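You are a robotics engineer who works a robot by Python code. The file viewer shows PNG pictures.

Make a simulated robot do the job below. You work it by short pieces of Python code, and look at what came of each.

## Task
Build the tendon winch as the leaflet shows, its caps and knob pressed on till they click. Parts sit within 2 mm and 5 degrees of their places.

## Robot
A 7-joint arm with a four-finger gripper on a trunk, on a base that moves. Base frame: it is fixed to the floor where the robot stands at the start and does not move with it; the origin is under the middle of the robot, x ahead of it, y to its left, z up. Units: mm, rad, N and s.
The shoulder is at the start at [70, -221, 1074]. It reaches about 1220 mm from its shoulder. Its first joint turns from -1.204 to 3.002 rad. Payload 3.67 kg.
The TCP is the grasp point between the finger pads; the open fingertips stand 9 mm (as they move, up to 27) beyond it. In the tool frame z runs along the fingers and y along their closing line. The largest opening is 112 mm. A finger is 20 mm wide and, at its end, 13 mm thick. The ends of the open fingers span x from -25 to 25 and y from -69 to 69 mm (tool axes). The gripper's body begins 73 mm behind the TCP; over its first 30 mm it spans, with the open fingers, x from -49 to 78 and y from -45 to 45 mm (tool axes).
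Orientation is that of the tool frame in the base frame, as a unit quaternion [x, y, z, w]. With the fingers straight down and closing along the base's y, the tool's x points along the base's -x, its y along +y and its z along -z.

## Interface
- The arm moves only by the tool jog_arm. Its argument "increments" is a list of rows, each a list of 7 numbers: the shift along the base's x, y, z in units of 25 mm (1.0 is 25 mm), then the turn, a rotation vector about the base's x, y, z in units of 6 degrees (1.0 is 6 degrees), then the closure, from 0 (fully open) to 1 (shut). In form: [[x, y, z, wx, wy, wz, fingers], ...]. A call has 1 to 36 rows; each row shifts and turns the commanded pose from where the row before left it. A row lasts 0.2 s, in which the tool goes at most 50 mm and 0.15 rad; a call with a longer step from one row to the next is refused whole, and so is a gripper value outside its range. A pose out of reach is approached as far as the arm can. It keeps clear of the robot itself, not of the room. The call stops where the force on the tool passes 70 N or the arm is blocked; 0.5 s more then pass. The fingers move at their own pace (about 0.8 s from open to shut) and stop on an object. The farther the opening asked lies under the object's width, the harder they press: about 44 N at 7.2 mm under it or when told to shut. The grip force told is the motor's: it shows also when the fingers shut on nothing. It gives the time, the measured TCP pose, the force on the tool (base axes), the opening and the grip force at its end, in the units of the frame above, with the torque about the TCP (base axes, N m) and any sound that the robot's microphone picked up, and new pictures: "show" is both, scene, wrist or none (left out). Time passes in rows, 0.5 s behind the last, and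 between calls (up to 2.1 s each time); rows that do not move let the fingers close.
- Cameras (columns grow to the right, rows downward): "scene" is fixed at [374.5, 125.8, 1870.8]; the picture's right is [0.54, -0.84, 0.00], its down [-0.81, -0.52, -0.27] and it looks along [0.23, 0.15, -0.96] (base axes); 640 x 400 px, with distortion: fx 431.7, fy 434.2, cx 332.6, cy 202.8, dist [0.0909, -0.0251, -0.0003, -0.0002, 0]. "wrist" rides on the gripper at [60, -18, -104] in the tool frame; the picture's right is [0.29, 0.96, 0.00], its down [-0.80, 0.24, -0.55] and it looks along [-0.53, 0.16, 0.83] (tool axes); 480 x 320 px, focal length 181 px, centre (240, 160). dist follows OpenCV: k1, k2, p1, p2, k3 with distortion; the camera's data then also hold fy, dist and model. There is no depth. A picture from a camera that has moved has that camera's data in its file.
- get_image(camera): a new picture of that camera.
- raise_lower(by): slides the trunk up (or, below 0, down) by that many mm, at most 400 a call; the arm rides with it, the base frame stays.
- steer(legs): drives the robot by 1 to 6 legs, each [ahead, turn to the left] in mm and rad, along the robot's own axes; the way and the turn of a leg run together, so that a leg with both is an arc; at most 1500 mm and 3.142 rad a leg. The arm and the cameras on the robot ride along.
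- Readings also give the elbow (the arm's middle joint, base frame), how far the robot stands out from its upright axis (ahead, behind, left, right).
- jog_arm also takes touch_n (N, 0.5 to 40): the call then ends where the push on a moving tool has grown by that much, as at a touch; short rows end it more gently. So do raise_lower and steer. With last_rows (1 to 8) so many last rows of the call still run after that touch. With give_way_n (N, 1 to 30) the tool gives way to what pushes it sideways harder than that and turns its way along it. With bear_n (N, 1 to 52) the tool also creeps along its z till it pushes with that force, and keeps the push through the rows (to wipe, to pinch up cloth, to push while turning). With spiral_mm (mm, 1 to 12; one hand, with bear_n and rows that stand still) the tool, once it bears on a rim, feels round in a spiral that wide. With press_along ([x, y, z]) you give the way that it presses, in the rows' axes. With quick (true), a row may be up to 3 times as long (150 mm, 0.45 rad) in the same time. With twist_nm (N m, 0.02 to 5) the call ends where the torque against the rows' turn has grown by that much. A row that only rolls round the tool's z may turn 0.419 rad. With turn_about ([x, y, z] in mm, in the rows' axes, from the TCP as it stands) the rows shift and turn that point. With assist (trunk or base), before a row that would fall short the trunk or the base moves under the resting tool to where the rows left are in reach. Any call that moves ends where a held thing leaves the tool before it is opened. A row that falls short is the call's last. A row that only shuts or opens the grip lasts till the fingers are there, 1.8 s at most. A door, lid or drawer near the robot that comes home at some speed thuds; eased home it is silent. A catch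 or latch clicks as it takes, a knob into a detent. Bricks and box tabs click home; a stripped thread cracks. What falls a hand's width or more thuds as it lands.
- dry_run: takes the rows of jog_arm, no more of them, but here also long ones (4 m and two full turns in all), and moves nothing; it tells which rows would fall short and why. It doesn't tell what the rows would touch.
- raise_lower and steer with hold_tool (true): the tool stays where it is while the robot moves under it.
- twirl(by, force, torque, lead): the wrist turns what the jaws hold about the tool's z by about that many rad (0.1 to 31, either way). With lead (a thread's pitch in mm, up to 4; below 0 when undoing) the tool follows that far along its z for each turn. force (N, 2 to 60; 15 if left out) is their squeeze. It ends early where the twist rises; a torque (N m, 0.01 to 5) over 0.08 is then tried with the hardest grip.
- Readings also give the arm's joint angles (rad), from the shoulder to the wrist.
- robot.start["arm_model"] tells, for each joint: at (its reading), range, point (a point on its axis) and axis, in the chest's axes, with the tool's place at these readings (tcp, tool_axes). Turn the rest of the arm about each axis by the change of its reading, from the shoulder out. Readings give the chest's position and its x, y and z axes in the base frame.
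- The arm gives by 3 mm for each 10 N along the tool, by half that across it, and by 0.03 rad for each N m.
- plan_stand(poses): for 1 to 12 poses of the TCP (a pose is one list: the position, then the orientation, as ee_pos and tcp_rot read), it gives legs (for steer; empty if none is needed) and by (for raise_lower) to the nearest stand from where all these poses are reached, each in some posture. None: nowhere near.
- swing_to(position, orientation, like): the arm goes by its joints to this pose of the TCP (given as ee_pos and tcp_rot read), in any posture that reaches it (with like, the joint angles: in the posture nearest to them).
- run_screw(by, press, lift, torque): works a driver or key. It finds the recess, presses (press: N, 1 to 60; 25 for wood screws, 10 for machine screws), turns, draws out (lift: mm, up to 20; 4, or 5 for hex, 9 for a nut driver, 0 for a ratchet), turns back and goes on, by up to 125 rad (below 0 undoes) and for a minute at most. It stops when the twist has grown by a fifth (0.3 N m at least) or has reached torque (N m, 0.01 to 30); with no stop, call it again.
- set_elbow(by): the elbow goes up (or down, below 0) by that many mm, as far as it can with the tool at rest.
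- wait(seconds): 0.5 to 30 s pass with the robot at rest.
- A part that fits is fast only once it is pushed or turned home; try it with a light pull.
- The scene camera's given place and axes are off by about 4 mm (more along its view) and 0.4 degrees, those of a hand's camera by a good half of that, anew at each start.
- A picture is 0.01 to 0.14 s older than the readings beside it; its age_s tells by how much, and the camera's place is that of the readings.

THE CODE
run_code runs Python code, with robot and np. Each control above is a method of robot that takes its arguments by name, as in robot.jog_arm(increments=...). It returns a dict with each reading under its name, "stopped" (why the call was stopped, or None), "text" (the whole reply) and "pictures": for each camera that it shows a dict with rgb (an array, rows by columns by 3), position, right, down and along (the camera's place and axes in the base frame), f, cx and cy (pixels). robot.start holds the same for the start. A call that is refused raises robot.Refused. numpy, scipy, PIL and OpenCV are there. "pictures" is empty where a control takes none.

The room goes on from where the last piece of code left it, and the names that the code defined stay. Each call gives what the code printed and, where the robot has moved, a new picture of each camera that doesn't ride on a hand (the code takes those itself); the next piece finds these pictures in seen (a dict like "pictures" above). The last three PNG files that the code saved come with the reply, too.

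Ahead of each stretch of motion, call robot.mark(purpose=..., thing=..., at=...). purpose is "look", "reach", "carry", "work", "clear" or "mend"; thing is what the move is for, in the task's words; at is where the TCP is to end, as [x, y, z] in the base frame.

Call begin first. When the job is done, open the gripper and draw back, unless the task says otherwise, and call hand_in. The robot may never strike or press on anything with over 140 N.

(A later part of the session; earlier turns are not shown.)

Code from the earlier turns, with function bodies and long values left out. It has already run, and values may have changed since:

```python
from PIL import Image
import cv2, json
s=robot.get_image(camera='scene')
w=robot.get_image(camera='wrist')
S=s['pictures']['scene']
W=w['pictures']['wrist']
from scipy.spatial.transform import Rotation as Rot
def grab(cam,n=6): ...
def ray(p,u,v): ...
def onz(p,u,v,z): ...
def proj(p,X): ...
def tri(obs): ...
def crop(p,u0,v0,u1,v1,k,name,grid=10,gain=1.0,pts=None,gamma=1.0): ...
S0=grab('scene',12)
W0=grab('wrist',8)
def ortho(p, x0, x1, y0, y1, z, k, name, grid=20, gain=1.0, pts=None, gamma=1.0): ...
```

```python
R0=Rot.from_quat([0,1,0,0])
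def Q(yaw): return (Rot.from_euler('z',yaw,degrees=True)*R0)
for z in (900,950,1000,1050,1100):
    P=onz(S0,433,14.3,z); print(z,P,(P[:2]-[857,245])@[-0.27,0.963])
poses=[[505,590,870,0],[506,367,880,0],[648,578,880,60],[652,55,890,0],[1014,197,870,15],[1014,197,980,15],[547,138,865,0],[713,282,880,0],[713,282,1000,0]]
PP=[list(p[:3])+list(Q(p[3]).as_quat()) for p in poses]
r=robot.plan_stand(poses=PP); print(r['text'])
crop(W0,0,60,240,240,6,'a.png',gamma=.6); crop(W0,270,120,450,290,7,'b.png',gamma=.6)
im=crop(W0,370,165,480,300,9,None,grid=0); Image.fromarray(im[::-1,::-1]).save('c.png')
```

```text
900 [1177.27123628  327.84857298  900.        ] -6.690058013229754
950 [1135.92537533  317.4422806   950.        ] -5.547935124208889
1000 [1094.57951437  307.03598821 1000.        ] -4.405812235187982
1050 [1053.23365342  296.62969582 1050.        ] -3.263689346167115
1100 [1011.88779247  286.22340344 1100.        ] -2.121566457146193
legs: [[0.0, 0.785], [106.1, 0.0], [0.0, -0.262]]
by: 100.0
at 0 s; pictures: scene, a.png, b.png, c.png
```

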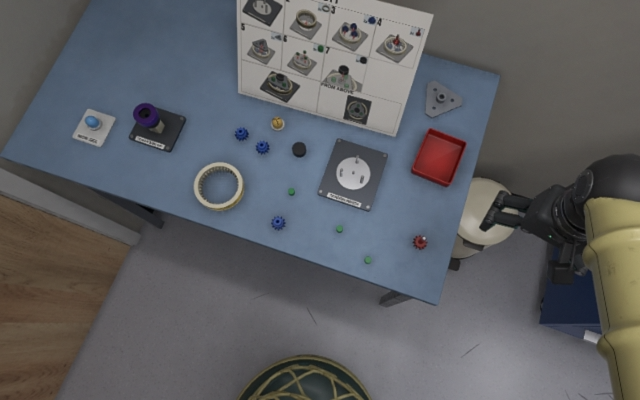

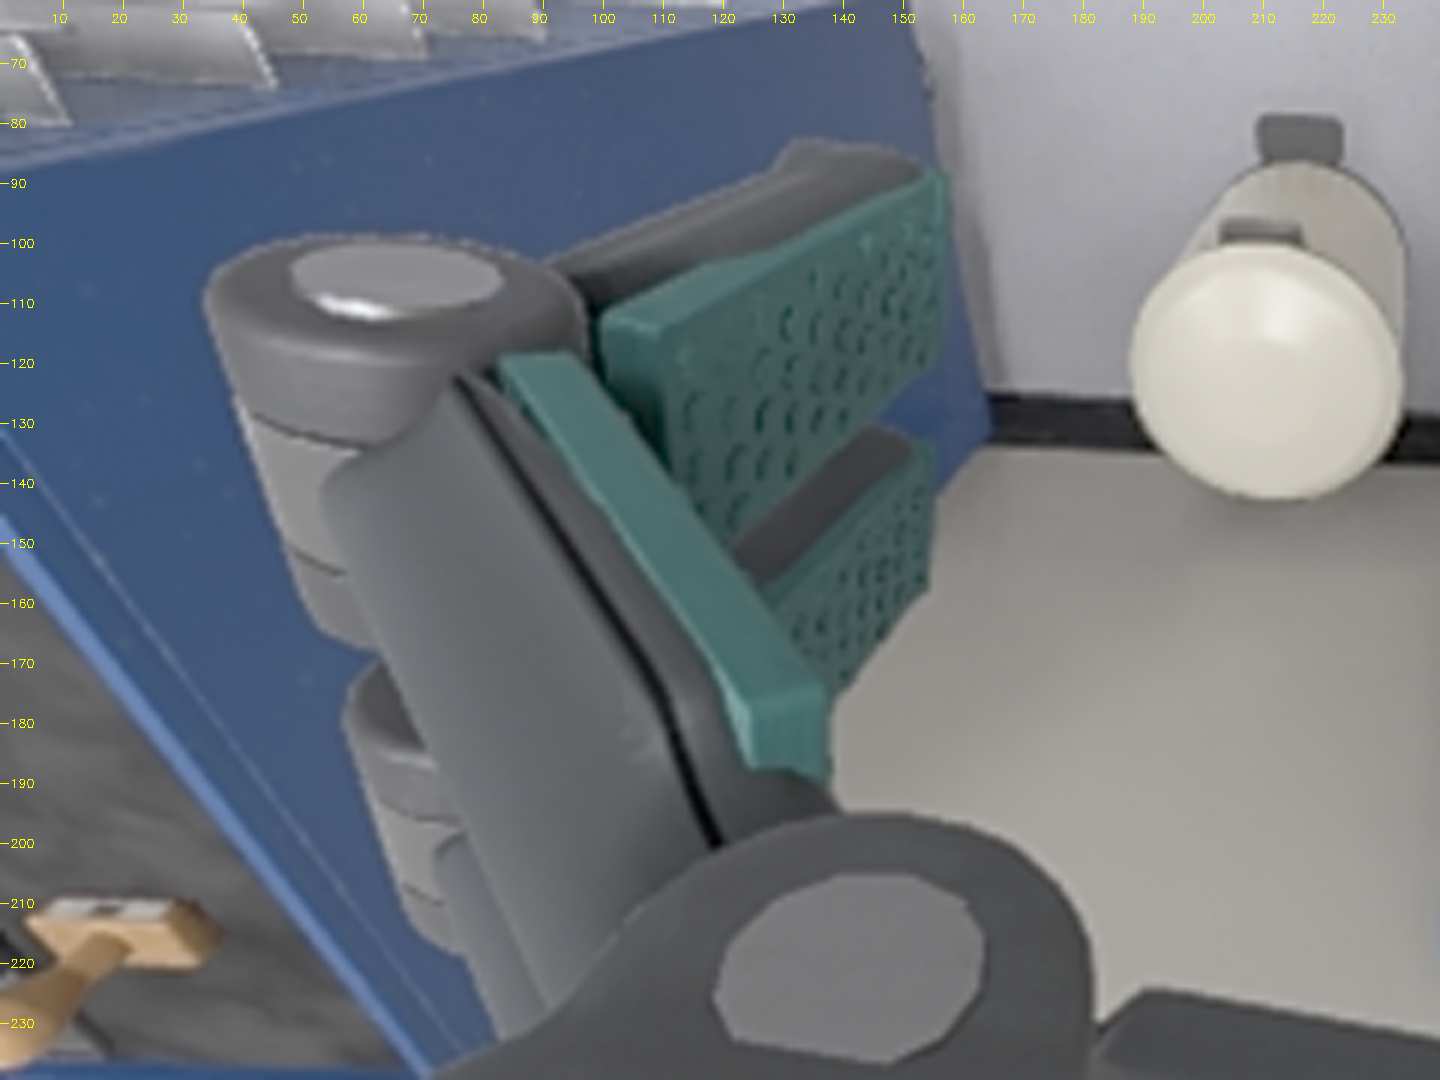

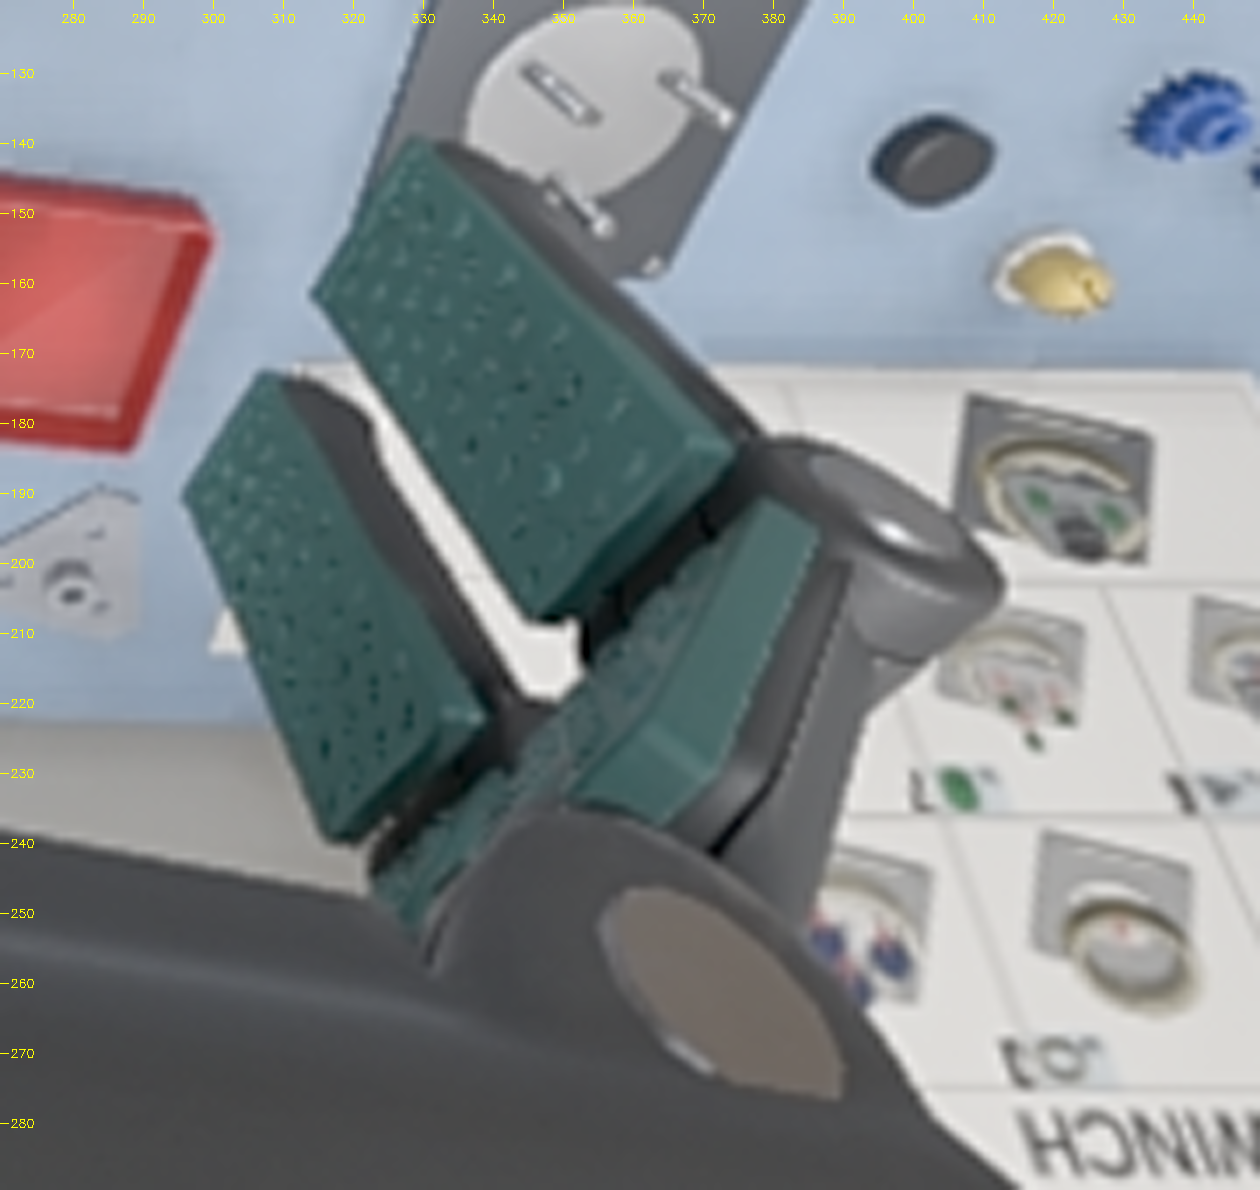

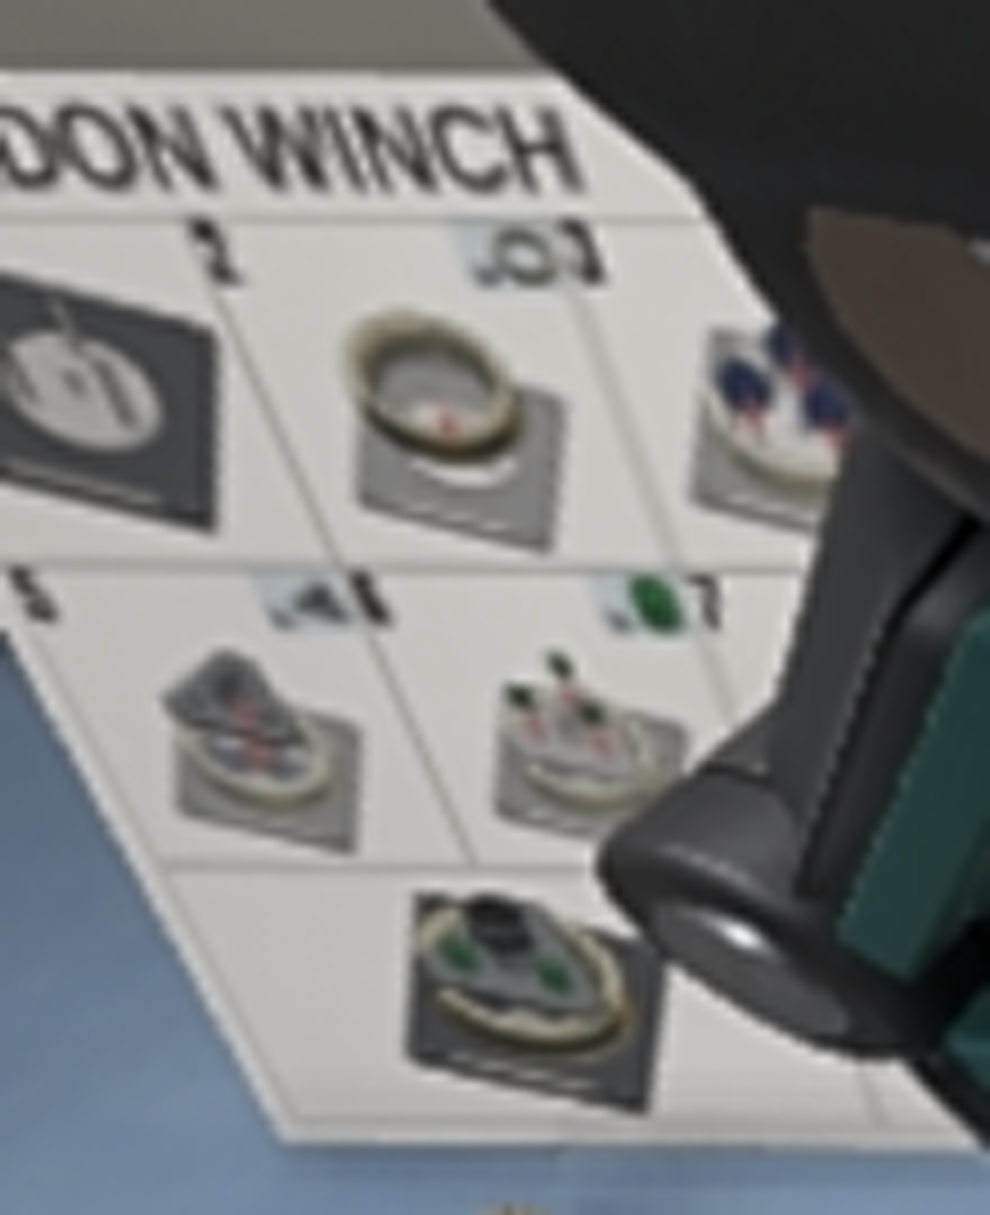

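```python
print(tri([(S0,333,10),(W0,414.5,271.2)]), tri([(S0,243,27),(W0,475.6,233.5)]))
def toolcam(p,r):
    Rm=Rot.from_quat(r['tcp_rot']).as_matrix(); q=dict(p)
    q['position']=Rm.T@(p['position']-np.array(r['ee_pos']))
    for k in('right','down','along'): q[k]=Rm.T@p[k]
    return q
T0=toolcam(W0,robot.start); print({k:v for k,v in T0.items() if k!='rgb'})
def onax(p,u,v,ax,val):
    o,d=ray(p,u,v); return o+d*(val-o[ax])/d[ax]
np.set_printoptions(precision=2,suppress=True)
for uv in [(328.3,139),(314,161.5),(307,172.6),(295.6,190),(366.5,183),(345,207.8),(333,221.5),(316,238.5)]: print(uv,onax(T0,*uv,1,56))
for uv in [(157,88),(155.8,121),(155.3,134),(154.3,157.5),(110,113.5)]: print(uv,onax(T0,*uv,1,-56))
for h,d in [(0,(0,0)),(.52,(75,75)),(.5,(130,35)),(.6,(140,45)),(.45,(145,33))]:
    sh=np.array(d)+Rot.from_euler('z',h).apply([70,-221,0])[:2]
    print(h,d,sh,[round(np.linalg.norm(np.array(p[:2])-sh)) for p in poses], 'edge dist',(np.array([546,-50])-d)@[0.97,0.24])
```

```text
(array([ 924.4093766 ,  473.77285916, 1084.50491042]), [np.float64(2.733035747019174), np.float64(2.733035747019146)]) (array([ 826.67901029,  658.31966912, 1007.37802423]), [np.float64(2.5346081761763153), np.float64(2.5346081761764765)])
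{'position': array([  61.29447721,  -20.7       , -102.82279448]), 'right': array([0.28660263, 0.958     , 0.0010268 ]), 'down': array([-0.79800801,  0.2393    , -0.55320509]), 'along': array([-0.53023494,  0.1578    ,  0.83306213]), 'f': 180.7, 'cx': 240.0, 'cy': 160.0, 'age_s': 0.024}
(328.3, 139) [23.15 56.   12.31]
(314, 161.5) [ 3.02 56.   12.33]
(307, 172.6) [-8.15 56.   12.27]
(295.6, 190) [-28.22  56.    12.71]
(366.5, 183) [ 22.79  56.   -34.65]
(345, 207.8) [  4.61  56.   -35.04]
(333, 221.5) [ -7.24  56.   -35.23]
(316, 238.5) [-25.99  56.   -34.37]
(157, 88) [ 29.14 -56.    -4.38]
(155.8, 121) [ 10.3  -56.    -4.06]
(155.3, 134) [  1.71 -56.    -3.95]
(154.3, 157.5) [-15.83 -56.    -3.91]
(110, 113.5) [ 29.68 -56.   -44.8 ]
0 (0, 0) [  70. -221.] [920, 732, 986, 644, 1032, 1032, 597, 816, 816] edge dist 517.62
0.52 (75, 75) [245.56 -82.01] [720, 519, 773, 429, 818, 818, 373, 592, 592] edge dist 426.87
0.5 (130, 35) [ 297.38 -125.39] [745, 535, 786, 398, 786, 786, 363, 582, 582] edge dist 383.12
0.6 (140, 45) [322.56 -97.87] [712, 500, 750, 363, 752, 752, 326, 545, 545] edge dist 371.02
0.45 (145, 33) [ 304.16 -135.55] [753, 542, 792, 397, 784, 784, 366, 584, 584] edge dist 369.04999999999995
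at 0 s; pictures: none, as the robot has not moved
```

```python
robot.mark(purpose='reach',thing='ring gear (stand at the table)',at=[726,295,1203])
r=robot.steer(legs=[[130,0.5]]); print(r['text'])
last=r
V={}
def snap(name,n=6):
    p=grab('wrist',n); p['ee']=np.array(last['ee_pos']); p['q']=np.array(last['tcp_rot']); p['open']=last['opening']; p['j']=last['joint angles']
    V[name]=p
    t=toolcam(p,last); print(name,'cam in tool',t['position'],np.round(t['along'],4).tolist(),np.round(t['right'],4).tolist())
    return p
W0['ee']=np.array(robot.start['ee_pos']);W0['q']=np.array(robot.start['tcp_rot']);W0['open']=111.9;V['w0']=W0
W1=snap('w1'); crop(W1,0,0,480,320,3,'a.png',20)
```

```text
t: 2.3
ee_pos: [723.2, 298.6, 1203.7]
tcp_rot: [-0.252, 0.968, 0.0, -0.001]
ft_force: [-0.1, 0.8, 0.0]
moment: [0.04, -0.03, 0.0]
opening: 111.9
grasp_force: 0.0
joint angles: [2.92, -0.026, 0.297, 1.74, -0.044, -1.182, 0.312]
elbow: [408.2, -36.2, 1573.1]
trunk travel left (down, up): [-522.0, 318.0]
robot x, y, heading: [123.8, 32.1, 0.508]
stands out: [714.0, 280.0, 300.0, 300.0]
chest position: [123.1, 31.1, 1073.9]
chest axes: [[0.8735, 0.4869, 0.0], [-0.4869, 0.8735, 0.0004], [0.0002, -0.0004, 1.0]]
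w1 cam in tool [  61.34  -19.18 -103.59] [-0.5337, 0.16, 0.8304] [0.2867, 0.9581, -0.0004]
at 2 s; pictures: scene, a.png
```

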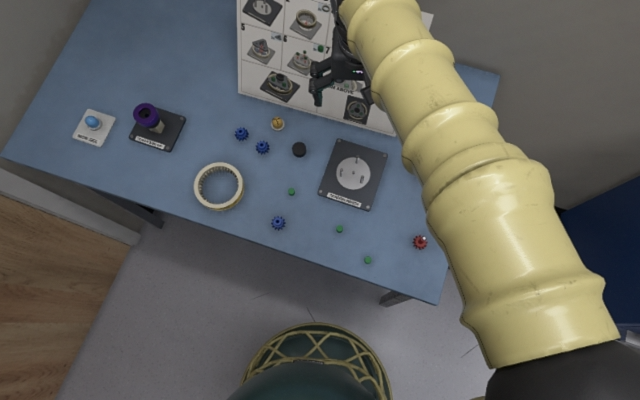

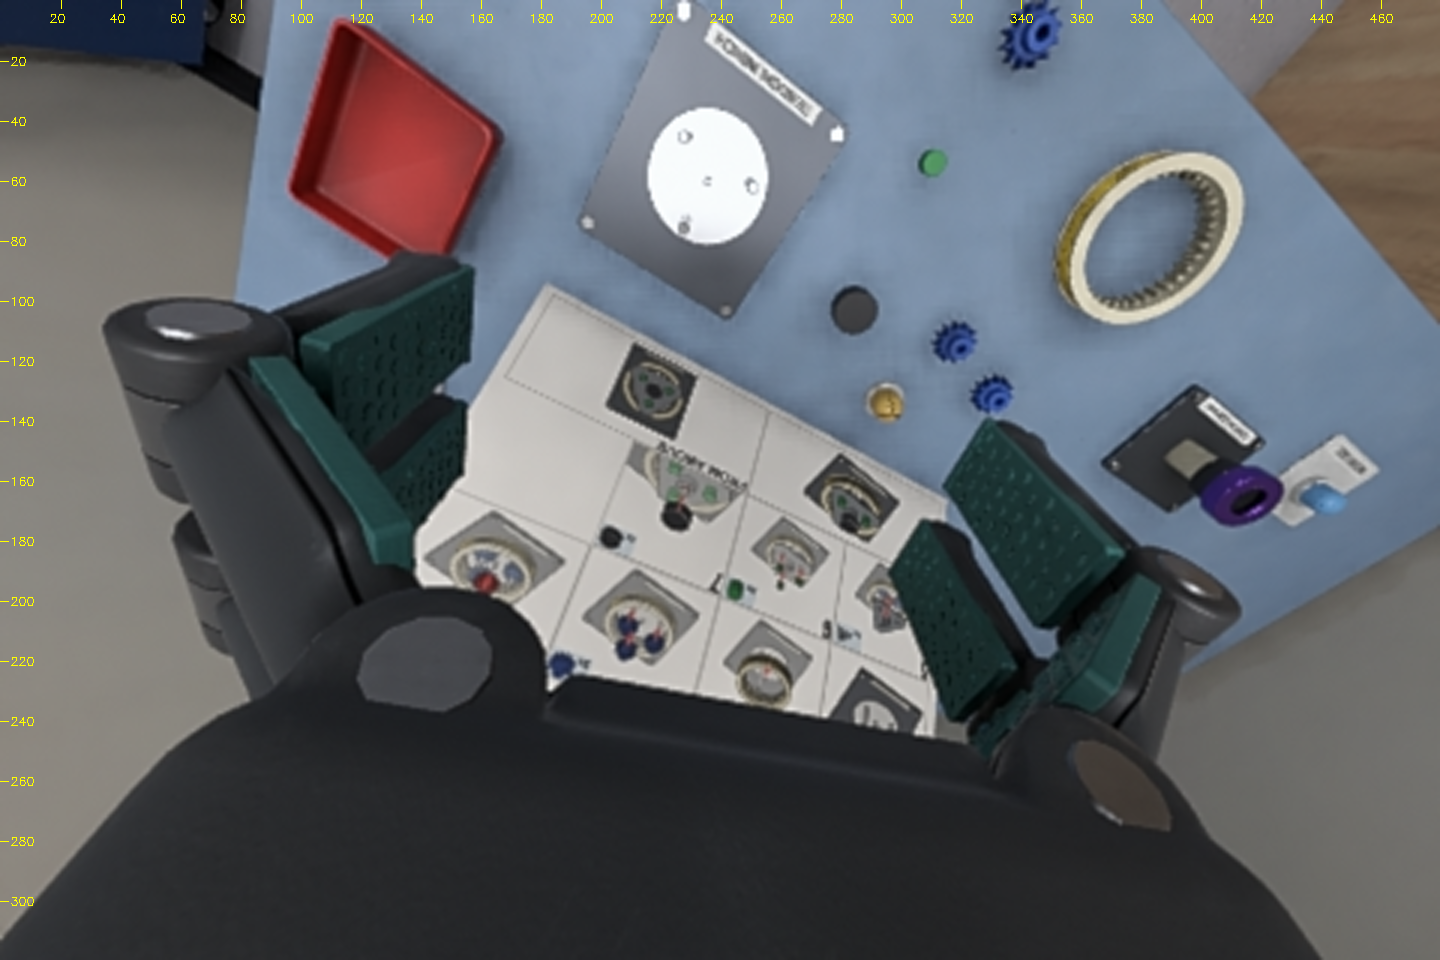

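```python
cmd={'p':np.array(last['ee_pos'],float),'R':Rot.from_quat(last['tcp_rot']),'g':0.0}
cmd['R']=Q(np.degrees(0.5085))
def clos(mm): return float(np.clip(1-mm/112.,0,1))
def build(way,R=None,op=None,vmax=35.,wmax=.11,blend=25.,gspan=(0,1),rspan=(0,1),nmin=1):
    P=[cmd['p']]+[np.array(w,float) for w in way]
    pts=[P[0]]
    for i in range(1,len(P)-1):
        a,b,c=P[i-1],P[i],P[i+1]; la,lc=np.linalg.norm(a-b),np.linalg.norm(c-b)
        p0=b+(a-b)/la*min(blend,la*.5); p2=b+(c-b)/lc*min(blend,lc*.5)
        pts+=[(1-t)**2*p0+2*t*(1-t)*b+t*t*p2 for t in np.linspace(0,1,12)]
    pts.append(P[-1]); pts=np.array(pts)
    s=np.r_[0,np.cumsum(np.linalg.norm(np.diff(pts,axis=0),axis=1))]; L=s[-1]
    rv=np.zeros(3) if R is None else (R*cmd['R'].inv()).as_rotvec()
    n=int(min(36,max(nmin,np.ceil(1.5*L/vmax),np.ceil(1.5*np.linalg.norm(rv)/wmax/(rspan[1]-rspan[0])))))
    t=np.linspace(0,1,n+1); sm=lambda x:3*x*x-2*x**3
    X=np.stack([np.interp(sm(t)*L,s,pts[:,k]) for k in range(3)],1)
    fr=sm(np.clip((t-rspan[0])/(rspan[1]-rspan[0]),0,1))
    g1=cmd['g'] if op is None else clos(op)
    G=cmd['g']+(g1-cmd['g'])*np.clip((t-gspan[0])/(gspan[1]-gspan[0]),0,1)
    rows=[list((X[i+1]-X[i])/25)+list(rv*(fr[i+1]-fr[i])/np.radians(6))+[G[i+1]] for i in range(n)]
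    return [[float(x) for x in r] for r in rows]
LOG=[]
def run(rows,**kw):
    global last
    r=robot.jog_arm(increments=rows,**kw); last=r
    for w in rows:
        cmd['p']=cmd['p']+np.array(w[:3])*25; cmd['R']=Rot.from_rotvec(np.array(w[3:6])*np.radians(6))*cmd['R']; cmd['g']=w[6]
    LOG.append(r)
    skip=('elbow','trunk','robot x','stands','chest')
    print(' | '.join(l for l in r['text'].split('\n') if not l.startswith(skip)))
    print('   cmd',cmd['p'],'stopped',r['stopped'],'chest z',r['chest position'][2])
    return r
def go(way,R=None,op=None,**kw):
    bk={k:kw.pop(k) for k in list(kw) if k in('vmax','wmax','blend','gspan','rspan','nmin')}
    return run(build(way,R,op,**bk),**kw)
rows=build([[640,390,1020],[498,590,930],[498,590,875]],Q(10),45)
print(robot.dry_run(increments=rows)['text'])
robot.mark(purpose='reach',thing='ring gear',at=[640,390,1030])
go([[640,390,1030]],Q(20),70)
W2=snap('w2'); crop(W2,0,0,480,320,3,'a.png',20)
```

```text
every row is in reach
t: 4.8 | ee_pos: [639.9, 390.1, 1030.5] | tcp_rot: [-0.176, 0.984, 0.0, -0.002] | ft_force: [0.9, 0.2, -0.4] | moment: [0.0, -0.01, 0.01] | opening: 70.1 | grasp_force: 0.1 | joint angles: [2.773, -0.162, 0.45, 1.88, -0.023, -0.862, 0.646] | joints allow a turn about the tool's z of: [0.349, -4.538]
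   cmd [ 640.  390. 1030.] stopped None chest z 1073.4
w2 cam in tool [  60.7   -19.12 -102.78] [-0.5296, 0.1598, 0.833] [0.2886, 0.9574, -0.0002]
at 5 s; pictures: scene, a.png
```

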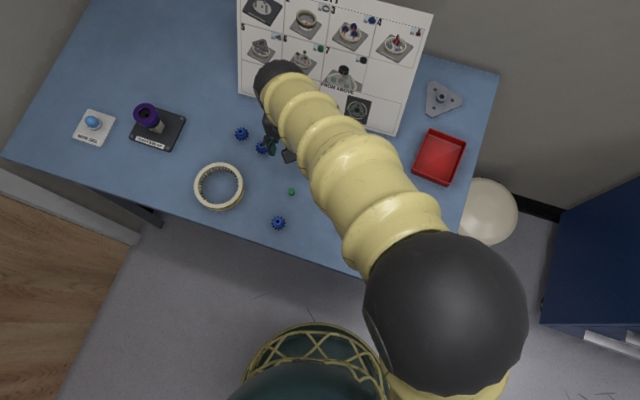

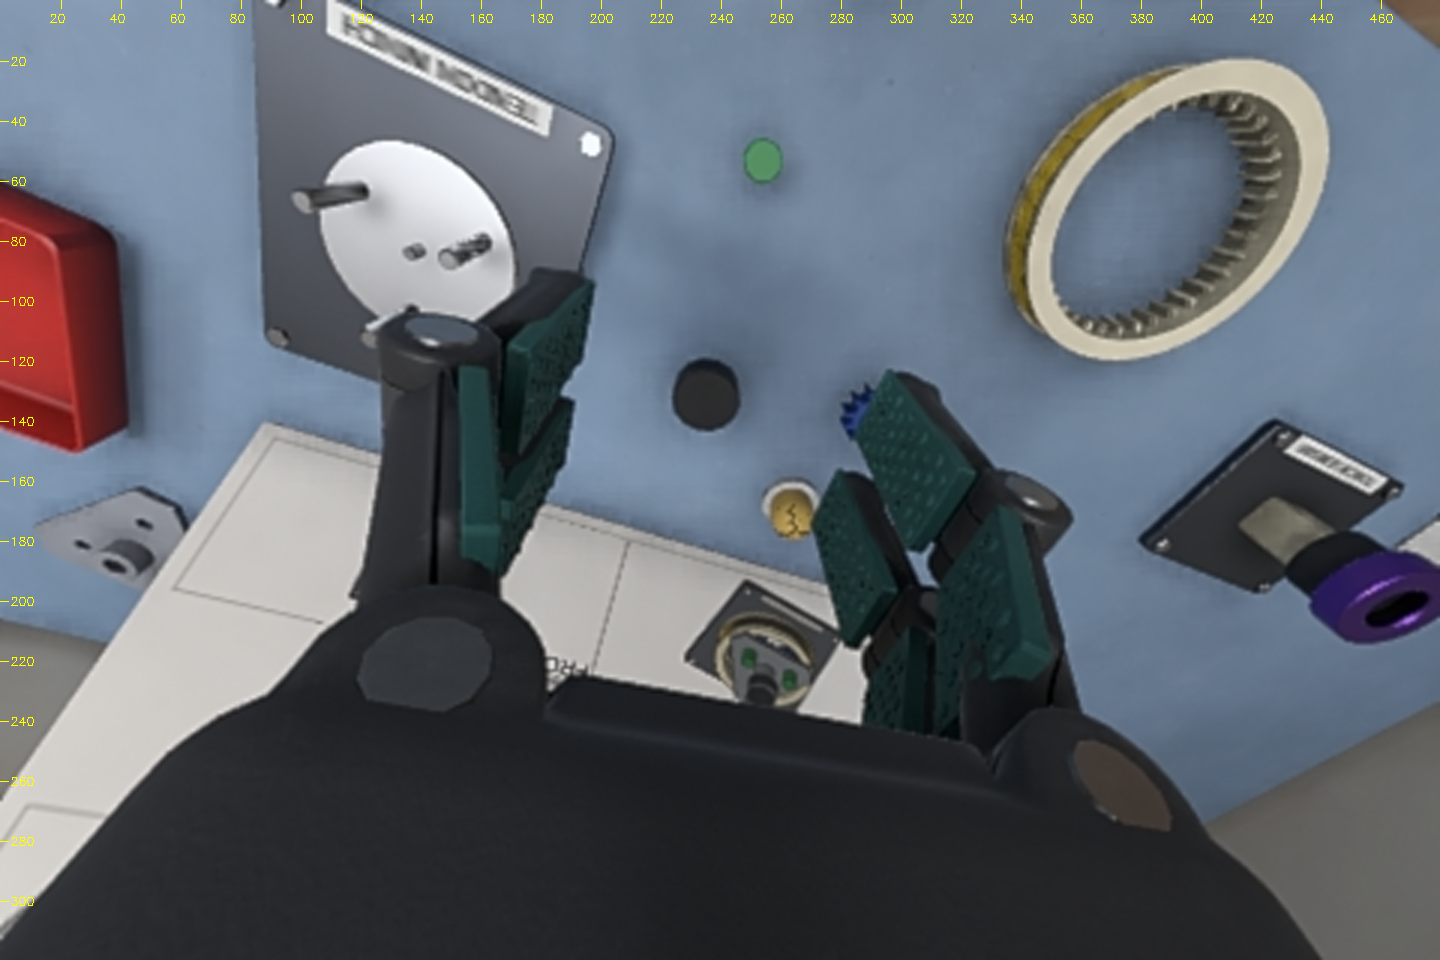

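```python
def dry(*steps):
    p=cmd['p'].copy();R=cmd['R'];rows=[]
    for pos,yaw in steps:
        rv=(Q(yaw)*R.inv()).as_rotvec()
        rows.append([float(x) for x in list((np.array(pos)-p)/25)+list(rv/np.radians(6))+[cmd['g']]]); p=np.array(pos,float);R=Q(yaw)
    print(steps,robot.dry_run(increments=rows)['text'])
dry(([640,390,1030],-30))
dry(([498,590,930],10),([498,590,870],10),([498,590,940],10),([728,330,940],-17),([728,330,875],-17))
dry(([535,500,930],40),([535,500,870],40),([535,500,940],40),([747,245,940],43),([747,245,875],43))
dry(([1014,197,1000],15),([1014,197,870],15))
crop(W2,75,0,215,135,9,'a.png'); crop(W2,325,10,455,130,10,'b.png'); crop(W1,185,0,295,110,10,'c.png')
```

```text
(([640, 390, 1030], -30),) every row is in reach
(([498, 590, 930], 10), ([498, 590, 870], 10), ([498, 590, 940], 10), ([728, 330, 940], -17), ([728, 330, 875], -17)) every row is in reach
(([535, 500, 930], 40), ([535, 500, 870], 40), ([535, 500, 940], 40), ([747, 245, 940], 43), ([747, 245, 875], 43)) every row is in reach
(([1014, 197, 1000], 15), ([1014, 197, 870], 15)) every row is in reach
at 5 s; pictures: scene, a.png, b.png, c.png
```

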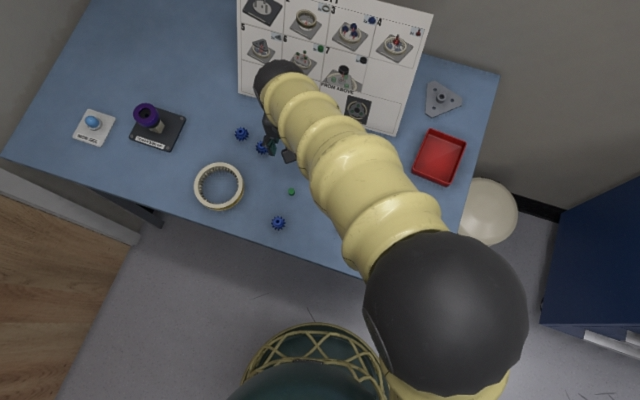

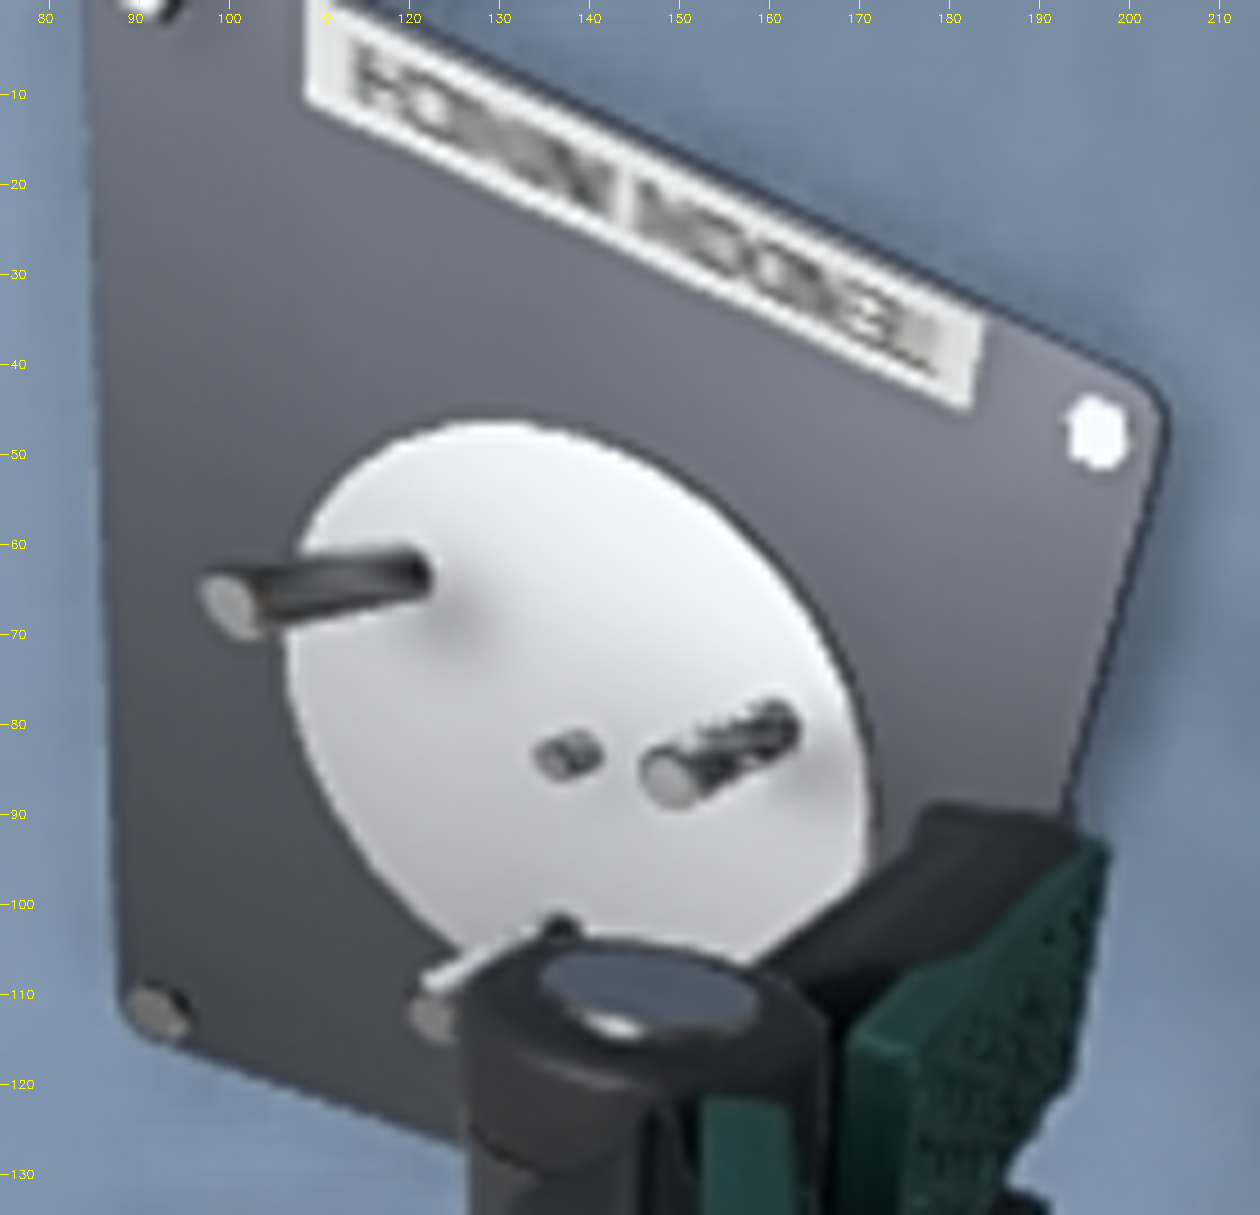

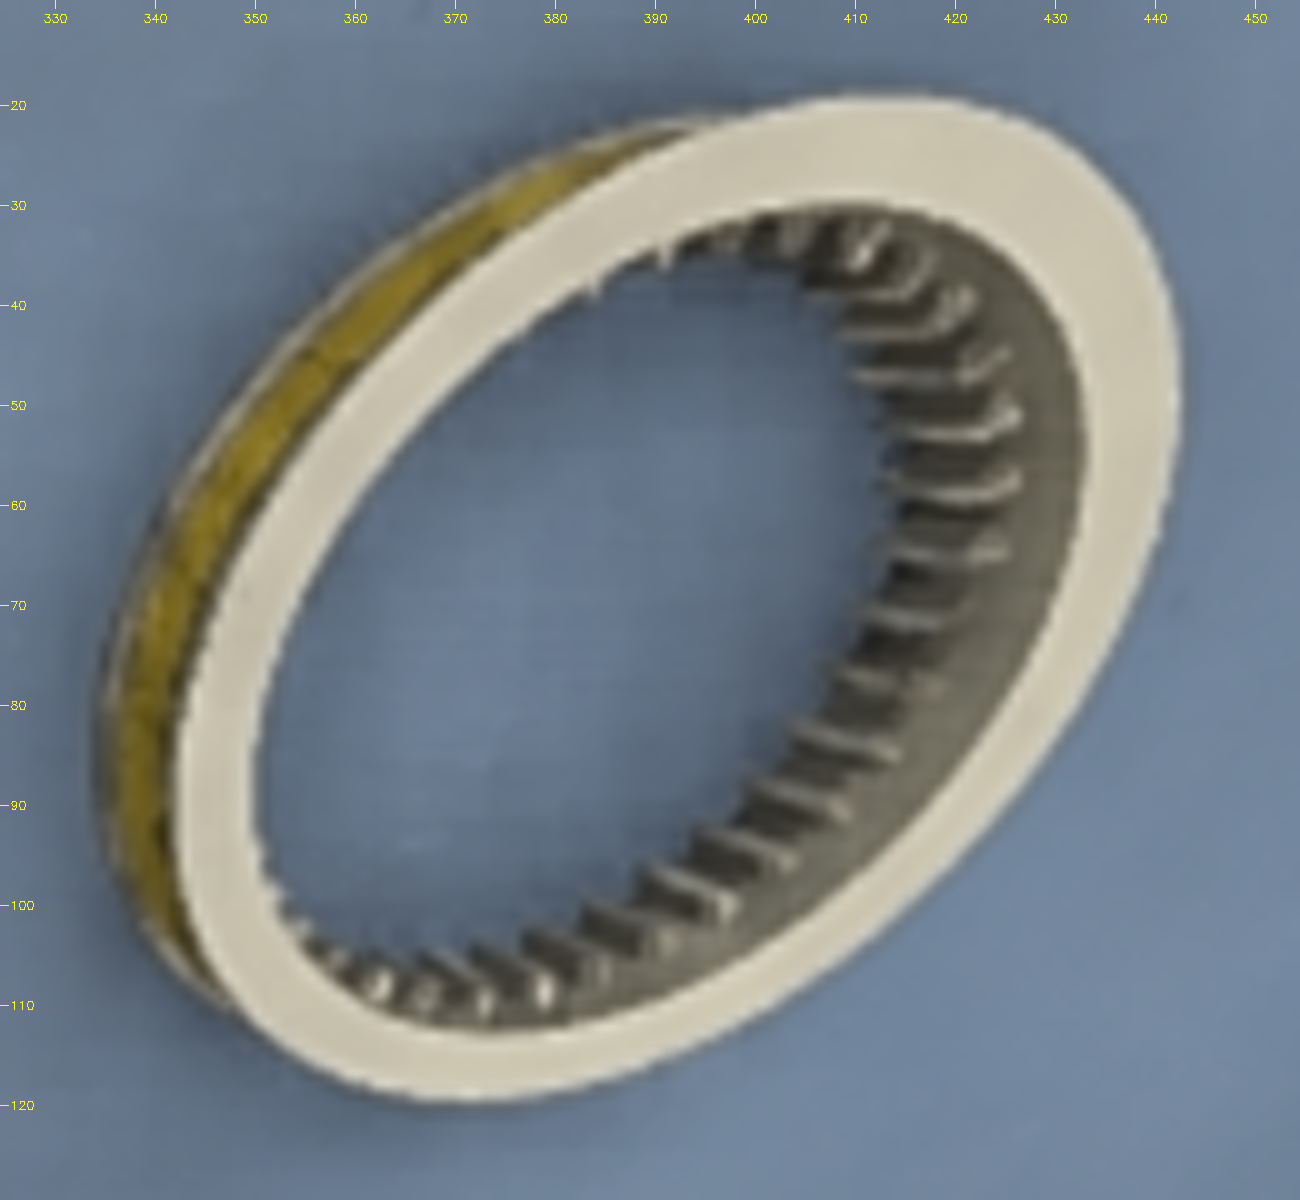

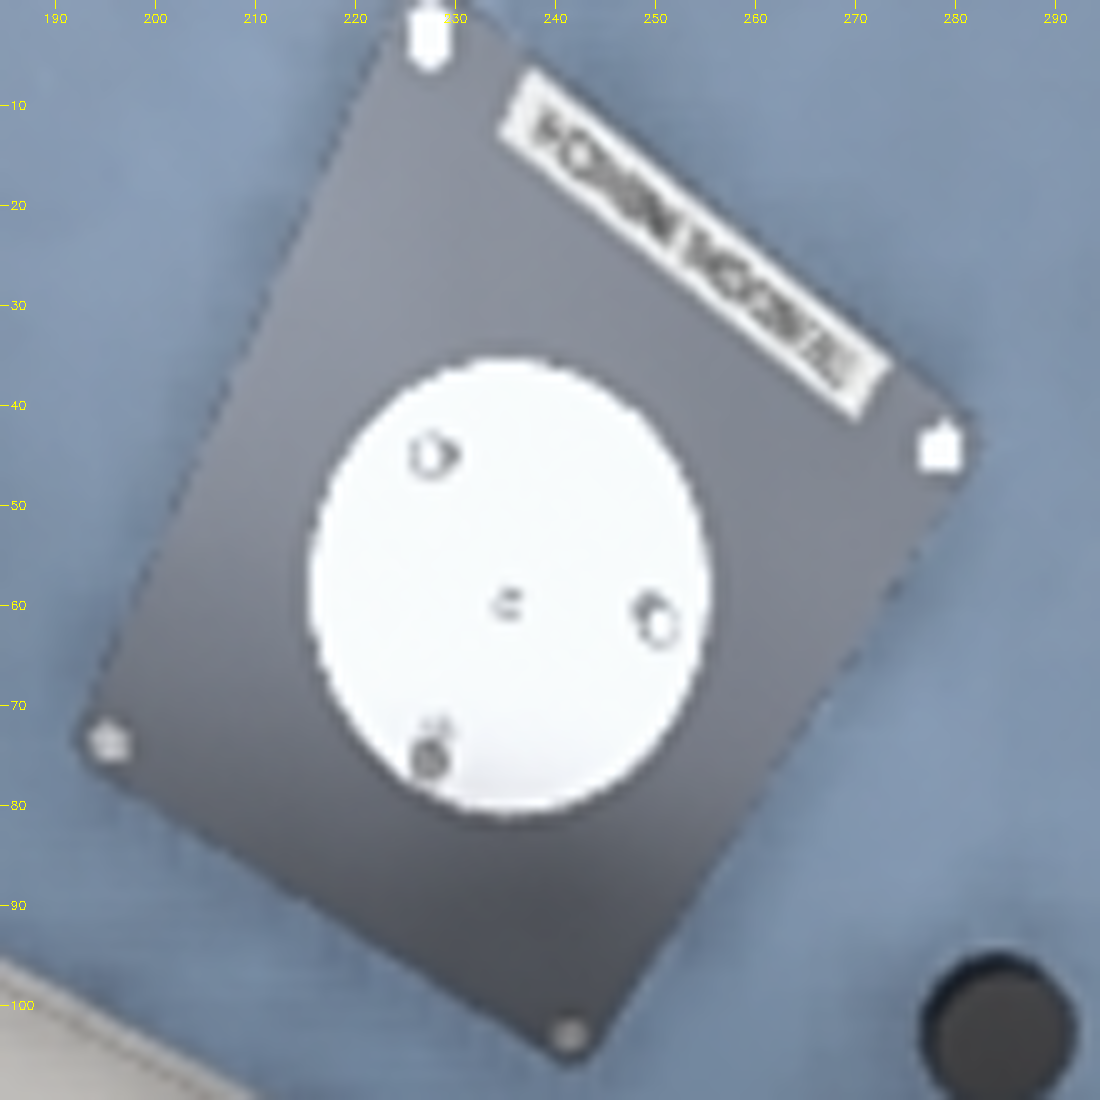

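```python
from scipy.optimize import least_squares
from scipy.ndimage import map_coordinates, gaussian_filter1d
for p in V.values(): p['cx']=239.5;p['cy']=159.5
_snap=snap
def snap(name,n=8):
    p=_snap(name,n); p['cx']=239.5;p['cy']=159.5; p['cmd']=cmd['p'].copy(); p['cmdR']=cmd['R']; p['force']=last['ft_force']
    t=toolcam(p,{'tcp_rot':cmd['R'].as_quat(),'ee_pos':cmd['p']}); print('   vs cmd',t['position'],np.round(t['along'],4).tolist(),np.round(t['right'],4).tolist())
    return p
def circ(c,r,a):
    a=np.radians(a); return np.stack([c[0]+r*np.cos(a),c[1]+r*np.sin(a),np.full(len(a),c[2])],1)
def edges(p,c,r,angs,w=3,sign=0,ch=(1/3,1/3,1/3),thr=6):
    # sign +1: brighter outside
    angs=np.array(angs,float)
    g=p['rgb']@np.array(ch); uv=proj(p,circ(c,r,angs)); t=proj(p,circ(c,r,angs+.5))-uv
    n=np.stack([t[:,1],-t[:,0]],1); n/=np.linalg.norm(n,axis=1)[:,None]
    n*=np.sign(np.sum(n*(proj(p,circ(c,r+.1,angs))-uv),1))[:,None]
    s=np.arange(-w-1,w+1.01,.1); out=[]
    for q,m in zip(uv,n):
        X=q+s[:,None]*m
        if X.min()<0 or X[:,0].max()>g.shape[1]-1 or X[:,1].max()>g.shape[0]-1: continue
        d=gaussian_filter1d(map_coordinates(g,[X[:,1],X[:,0]],order=1),5,order=1,mode='nearest')*10
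        d=np.abs(d) if sign==0 else d*sign
        i=10+np.argmax(d[10:-10])
        if d[i]>thr and 10<i<len(s)-11: out.append(X[i])
    return np.array(out).reshape(-1,2)
def rays(p,uv):
    uv=np.atleast_2d(np.array(uv,float))
    if 'dist' in p:
        K=np.array([[p['f'],0,p['cx']],[0,p['fy'],p['cy']],[0,0,1]]); xy=cv2.undistortPoints(uv[:,None],K,np.array(p['dist'],float))[:,0]
    else: xy=(uv-[p['cx'],p['cy']])/p['f']
    return xy[:,:1]*p['right']+xy[:,1:]*p['down']+p['along']
def onzs(p,uv,z):
    d=rays(p,uv); return p['position']+d*((z-p['position'][2])/d[:,2])[:,None]
def cres(p,uv,c,r):
    X=onzs(p,uv,c[2]); a=np.degrees(np.arctan2(X[:,1]-c[1],X[:,0]-c[0]))
    q=proj(p,circ(c,r,a)); t=proj(p,circ(c,r,a+.2))-q; t/=np.linalg.norm(t,axis=1)[:,None]
    return (uv-q)[:,0]*t[:,1]-(uv-q)[:,1]*t[:,0]
def fitc(p,c,r,angs=np.arange(0,360,5),fixr=False,w=3,**k):
    c=np.array(c,float)
    for ww in (w,min(w,2),min(w,1.5)):
        e=edges(p,c,r,angs,w=ww,**k)
        if fixr: s=least_squares(lambda x:cres(p,e,x,r),c,loss='cauchy',f_scale=.3); c=s.x
        else: s=least_squares(lambda x:cres(p,e,[x[0],x[1],c[2]],x[2]),[c[0],c[1],r],loss='cauchy',f_scale=.3); c[:2]=s.x[:2]; r=s.x[2]
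    print('fit',c,round(r,2),'n',len(e),'med',round(np.median(np.abs(s.fun)),2))
    return c,r,e[np.abs(s.fun)<.6]
for p in (S0,W1,W2):
    fitc(p,[505,541,858],60,sign=-1,w=5,ch=(1,0,0)); fitc(p,[505,541,858],48,sign=1,w=5,ch=(1,0,0))
for p in (S0,W0,W1,W2): fitc(p,[713,282,848],43,sign=-1,w=5)
T2=toolcam(W2,last); T2['position']=np.array([60.7,-17,-101.5])
for uv,y in [((296,123),35),((285.6,145),35),((280.5,156.3),35),((270.5,174),35),((197.5,93.5),-35),((193.3,120),-35),((190.8,133),-35)]: print(uv,onax(T2,*uv,1,y))
```

```text
fit [505.45 543.48 858.  ] 58.93 n 72 med 0.09
fit [505.44 543.64 858.  ] 48.82 n 72 med 0.09
fit [494.93 545.35 858.  ] 61.21 n 72 med 0.09
fit [494.86 545.35 858.  ] 50.51 n 72 med 0.1
fit [496.45 544.61 858.  ] 63.49 n 72 med 0.1
fit [500.1  539.22 858.  ] 46.7 n 49 med 0.53
fit [713.27 282.05 848.  ] 42.61 n 71 med 0.1
fit [716.46 287.74 848.  ] 44.59 n 58 med 0.16
fit [712.19 274.05 848.  ] 44.39 n 72 med 0.1
fit [718.22 278.03 848.  ] 41.42 n 16 med 0.45
(296, 123) [25.46 35.   18.14]
(285.6, 145) [ 7.73 35.   17.07]
(280.5, 156.3) [-2.07 35.   16.06]
(270.5, 174) [-21.7   35.    17.93]
(197.5, 93.5) [ 24.18 -35.    22.31]
(193.3, 120) [  4.53 -35.    23.38]
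(190.8, 133) [ -5.45 -35.    21.8 ]
at 5 s; pictures: none, as the robot has not moved
```

```python
W2['cmd']=cmd['p'].copy();W2['cmdR']=cmd['R']
robot.mark(purpose='reach',thing='ring gear',at=[481,586,940])
go([[481,586,940]],None,38)
W3=snap('w3'); crop(W3,0,0,480,320,3,'a.png',20)
```

```text
t: 7.8 | ee_pos: [481.2, 586.8, 939.4] | tcp_rot: [-0.176, 0.984, 0.0, 0.001] | ft_force: [-0.8, 0.4, -0.3] | moment: [0.0, 0.0, 0.05] | opening: 37.2 | grasp_force: 0.1 | joint angles: [2.416, -0.274, 0.892, 1.618, -0.515, -0.918, 1.342] | joints allow a turn about the tool's z of: [0.0, -4.712]
   cmd [481. 586. 940.] stopped None chest z 1073.6
w3 cam in tool [  60.64  -18.7  -102.61] [-0.5299, 0.1583, 0.8331] [0.2874, 0.9579, 0.0007]
   vs cmd [  60.29  -18.28 -101.9 ] [-0.5308, 0.1607, 0.8321] [0.2921, 0.9565, 0.0016]
at 8 s; pictures: scene, a.png
```

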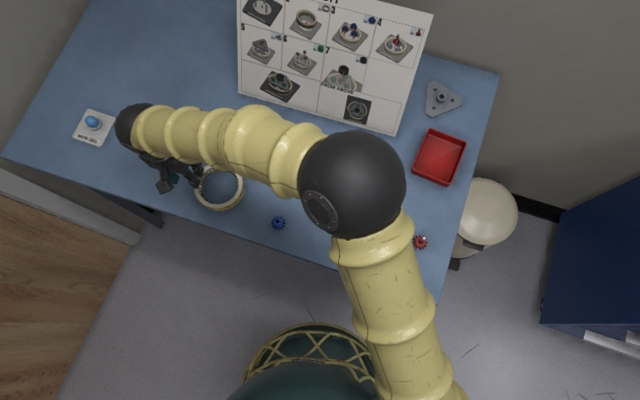

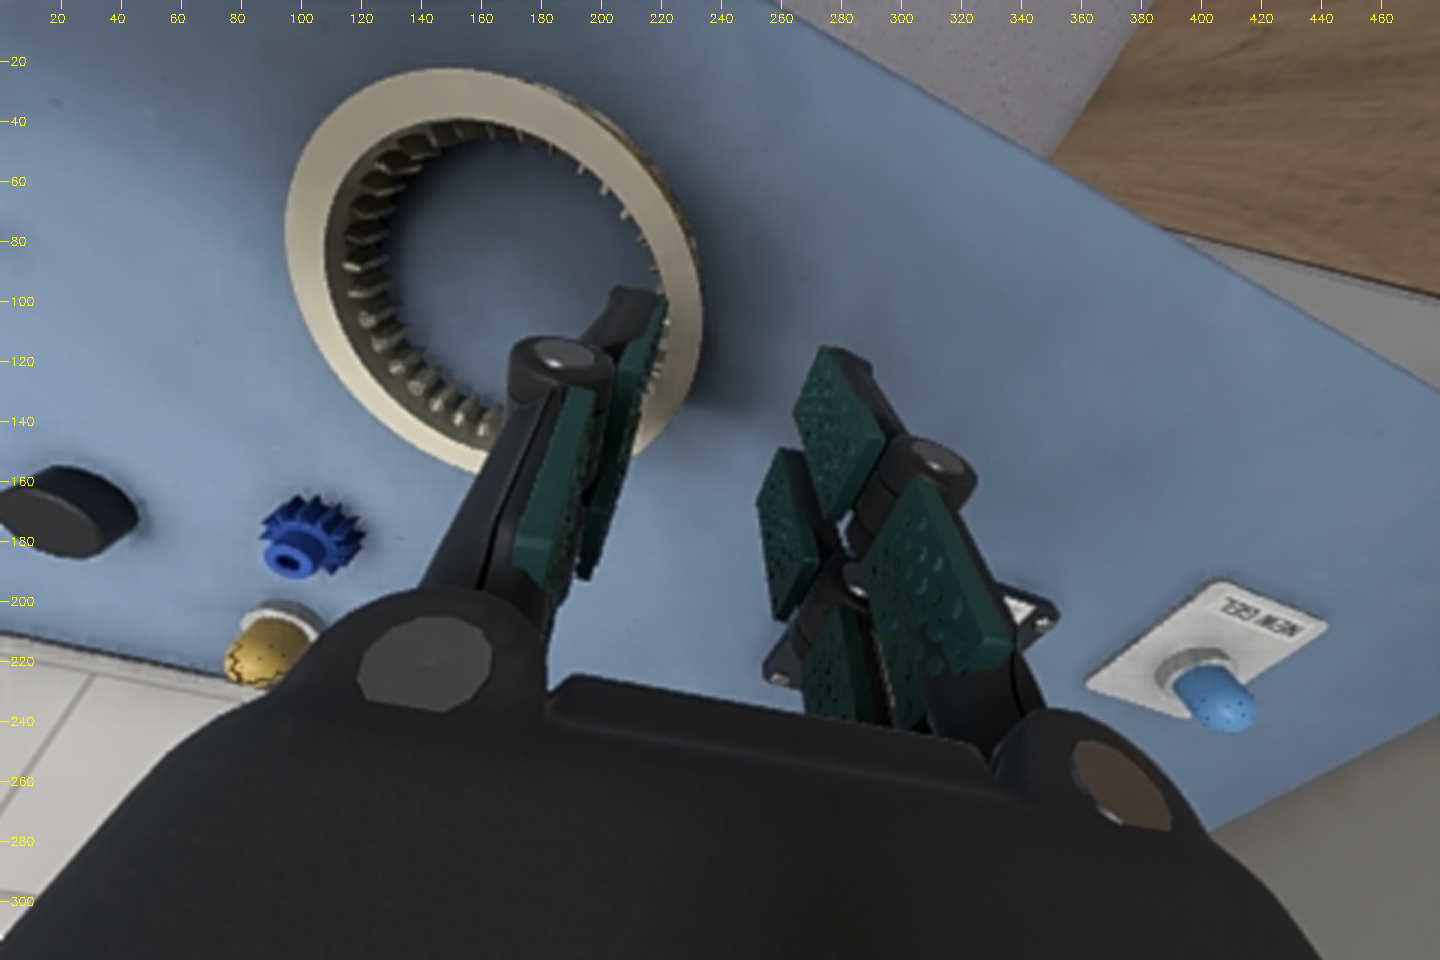

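```python
V['s0']=S0
CO=[];PO=[]  # circle obs (view,name,uv) ; point obs
C0={};P0={}
def addc(v,name,c,r,**k):
    global CO
    c,r,e=fitc(V[v],c,r,**k); CO=[o for o in CO if o[:2]!=(v,name)]+[(v,name,e)]; C0.setdefault(name,np.r_[c,r]); return e
R_=(1,0,0)
addc('s0','ro',[505.4,543.5,858],59,sign=-1,ch=R_);addc('s0','ri',[505.4,543.5,858],48.8,sign=1,ch=R_)
addc('w1','ro',[495,545.3,858],61.2,sign=-1,ch=R_);addc('w1','ri',[495,545.3,858],50.5,sign=1,ch=R_)
addc('w2','ro',[496.5,544.6,858],63.5,sign=-1,ch=R_);addc('w2','ri',[496.5,544.6,858],52.3,sign=1,ch=R_)
def c3(p,uv,z):
    X=onzs(p,uv,z)[:,:2]; A=np.c_[2*X,np.ones(len(X))]; s=np.linalg.lstsq(A,(X**2).sum(1),rcond=None)[0]
    return np.r_[s[:2],z],np.sqrt(s[2]+s[0]**2+s[1]**2)
c,r=c3(W3,[(94.5,75),(150,22),(233.5,105),(150,154)],868);print(c,r)
e1=addc('w3','ro',c,r,sign=-1,ch=R_);e2=addc('w3','ri',c,r*.826,sign=1,ch=R_)
addc('s0','disc',[713.3,282,848],42.6,sign=-1);addc('w0','disc',[716.5,287.7,848],44.6,sign=-1);addc('w1','disc',[712.2,274,848],44.4,sign=-1)
c,r=c3(W2,[(130,46.3),(106.5,74),(171.3,90),(160,59.5)],858); addc('w2','disc',c,r,sign=-1)
def addp(name,**o):
    global PO
    PO=[x for x in PO if not(x[1]==name and x[0] in o)]+[(v,name,np.array(uv,float)) for v,uv in o.items()]
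    if name not in P0: P0[name]=tri([(V[v],*uv) for v,n,uv in PO if n==name])[0]
addp('pinA',s0=(361.9,176.2),w0=(353.8,135.7),w1=(227.3,45),w2=(100,66.7))
addp('pinB',s0=(341,169),w0=(373.2,136),w1=(250.4,61.9),w2=(148.9,86))
addp('pinC',s0=(357.2,155.8),w0=(355.7,151.7),w1=(227.3,75.4),w2=(123,112.2))
addp('stub',w1=(235.2,60.1),w2=(136.5,83.8))
addp('scr1',s0=(367.3,206.5),w0=(339.9,107.8),w1=(227.4,3.4))
addp('scr2',s0=(320.1,190.9),w0=(387.7,110.2),w1=(278.5,44.3),w2=(196.4,47.6))
addp('scr3',s0=(338.7,140.1),w0=(362.7,157.2),w1=(241.4,103))
addp('scr4',s0=(384.3,155),w1=(195.4,73.7),w2=(91.7,112.2))
crop(W3,0,140,130,235,10,'a.png'); crop(W3,190,85,300,210,9,'b.png',gamma=.6); crop(W1,270,0,370,145,9,'c.png',gamma=.8)
```

```text
fit [505.45 543.46 858.  ] 58.93 n 72 med 0.1
fit [505.46 543.63 858.  ] 48.8 n 72 med 0.09
fit [494.92 545.34 858.  ] 61.19 n 72 med 0.1
fit [494.86 545.35 858.  ] 50.51 n 72 med 0.1
fit [496.45 544.6  858.  ] 63.49 n 72 med 0.1
fit [496.35 544.7  858.  ] 52.72 n 72 med 0.1
[515.09 524.11 868.  ] 63.9771009410689
fit [515.36 524.3  868.  ] 64.05 n 62 med 0.1
fit [515.26 524.19 868.  ] 53.25 n 52 med 0.1
fit [713.28 282.05 848.  ] 42.62 n 71 med 0.1
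fit [716.45 287.72 848.  ] 44.58 n 58 med 0.18
fit [712.19 274.04 848.  ] 44.4 n 72 med 0.1
fit [715.96 268.21 858.  ] 43.93 n 55 med 0.1
at 8 s; pictures: a.png, b.png, c.png
```

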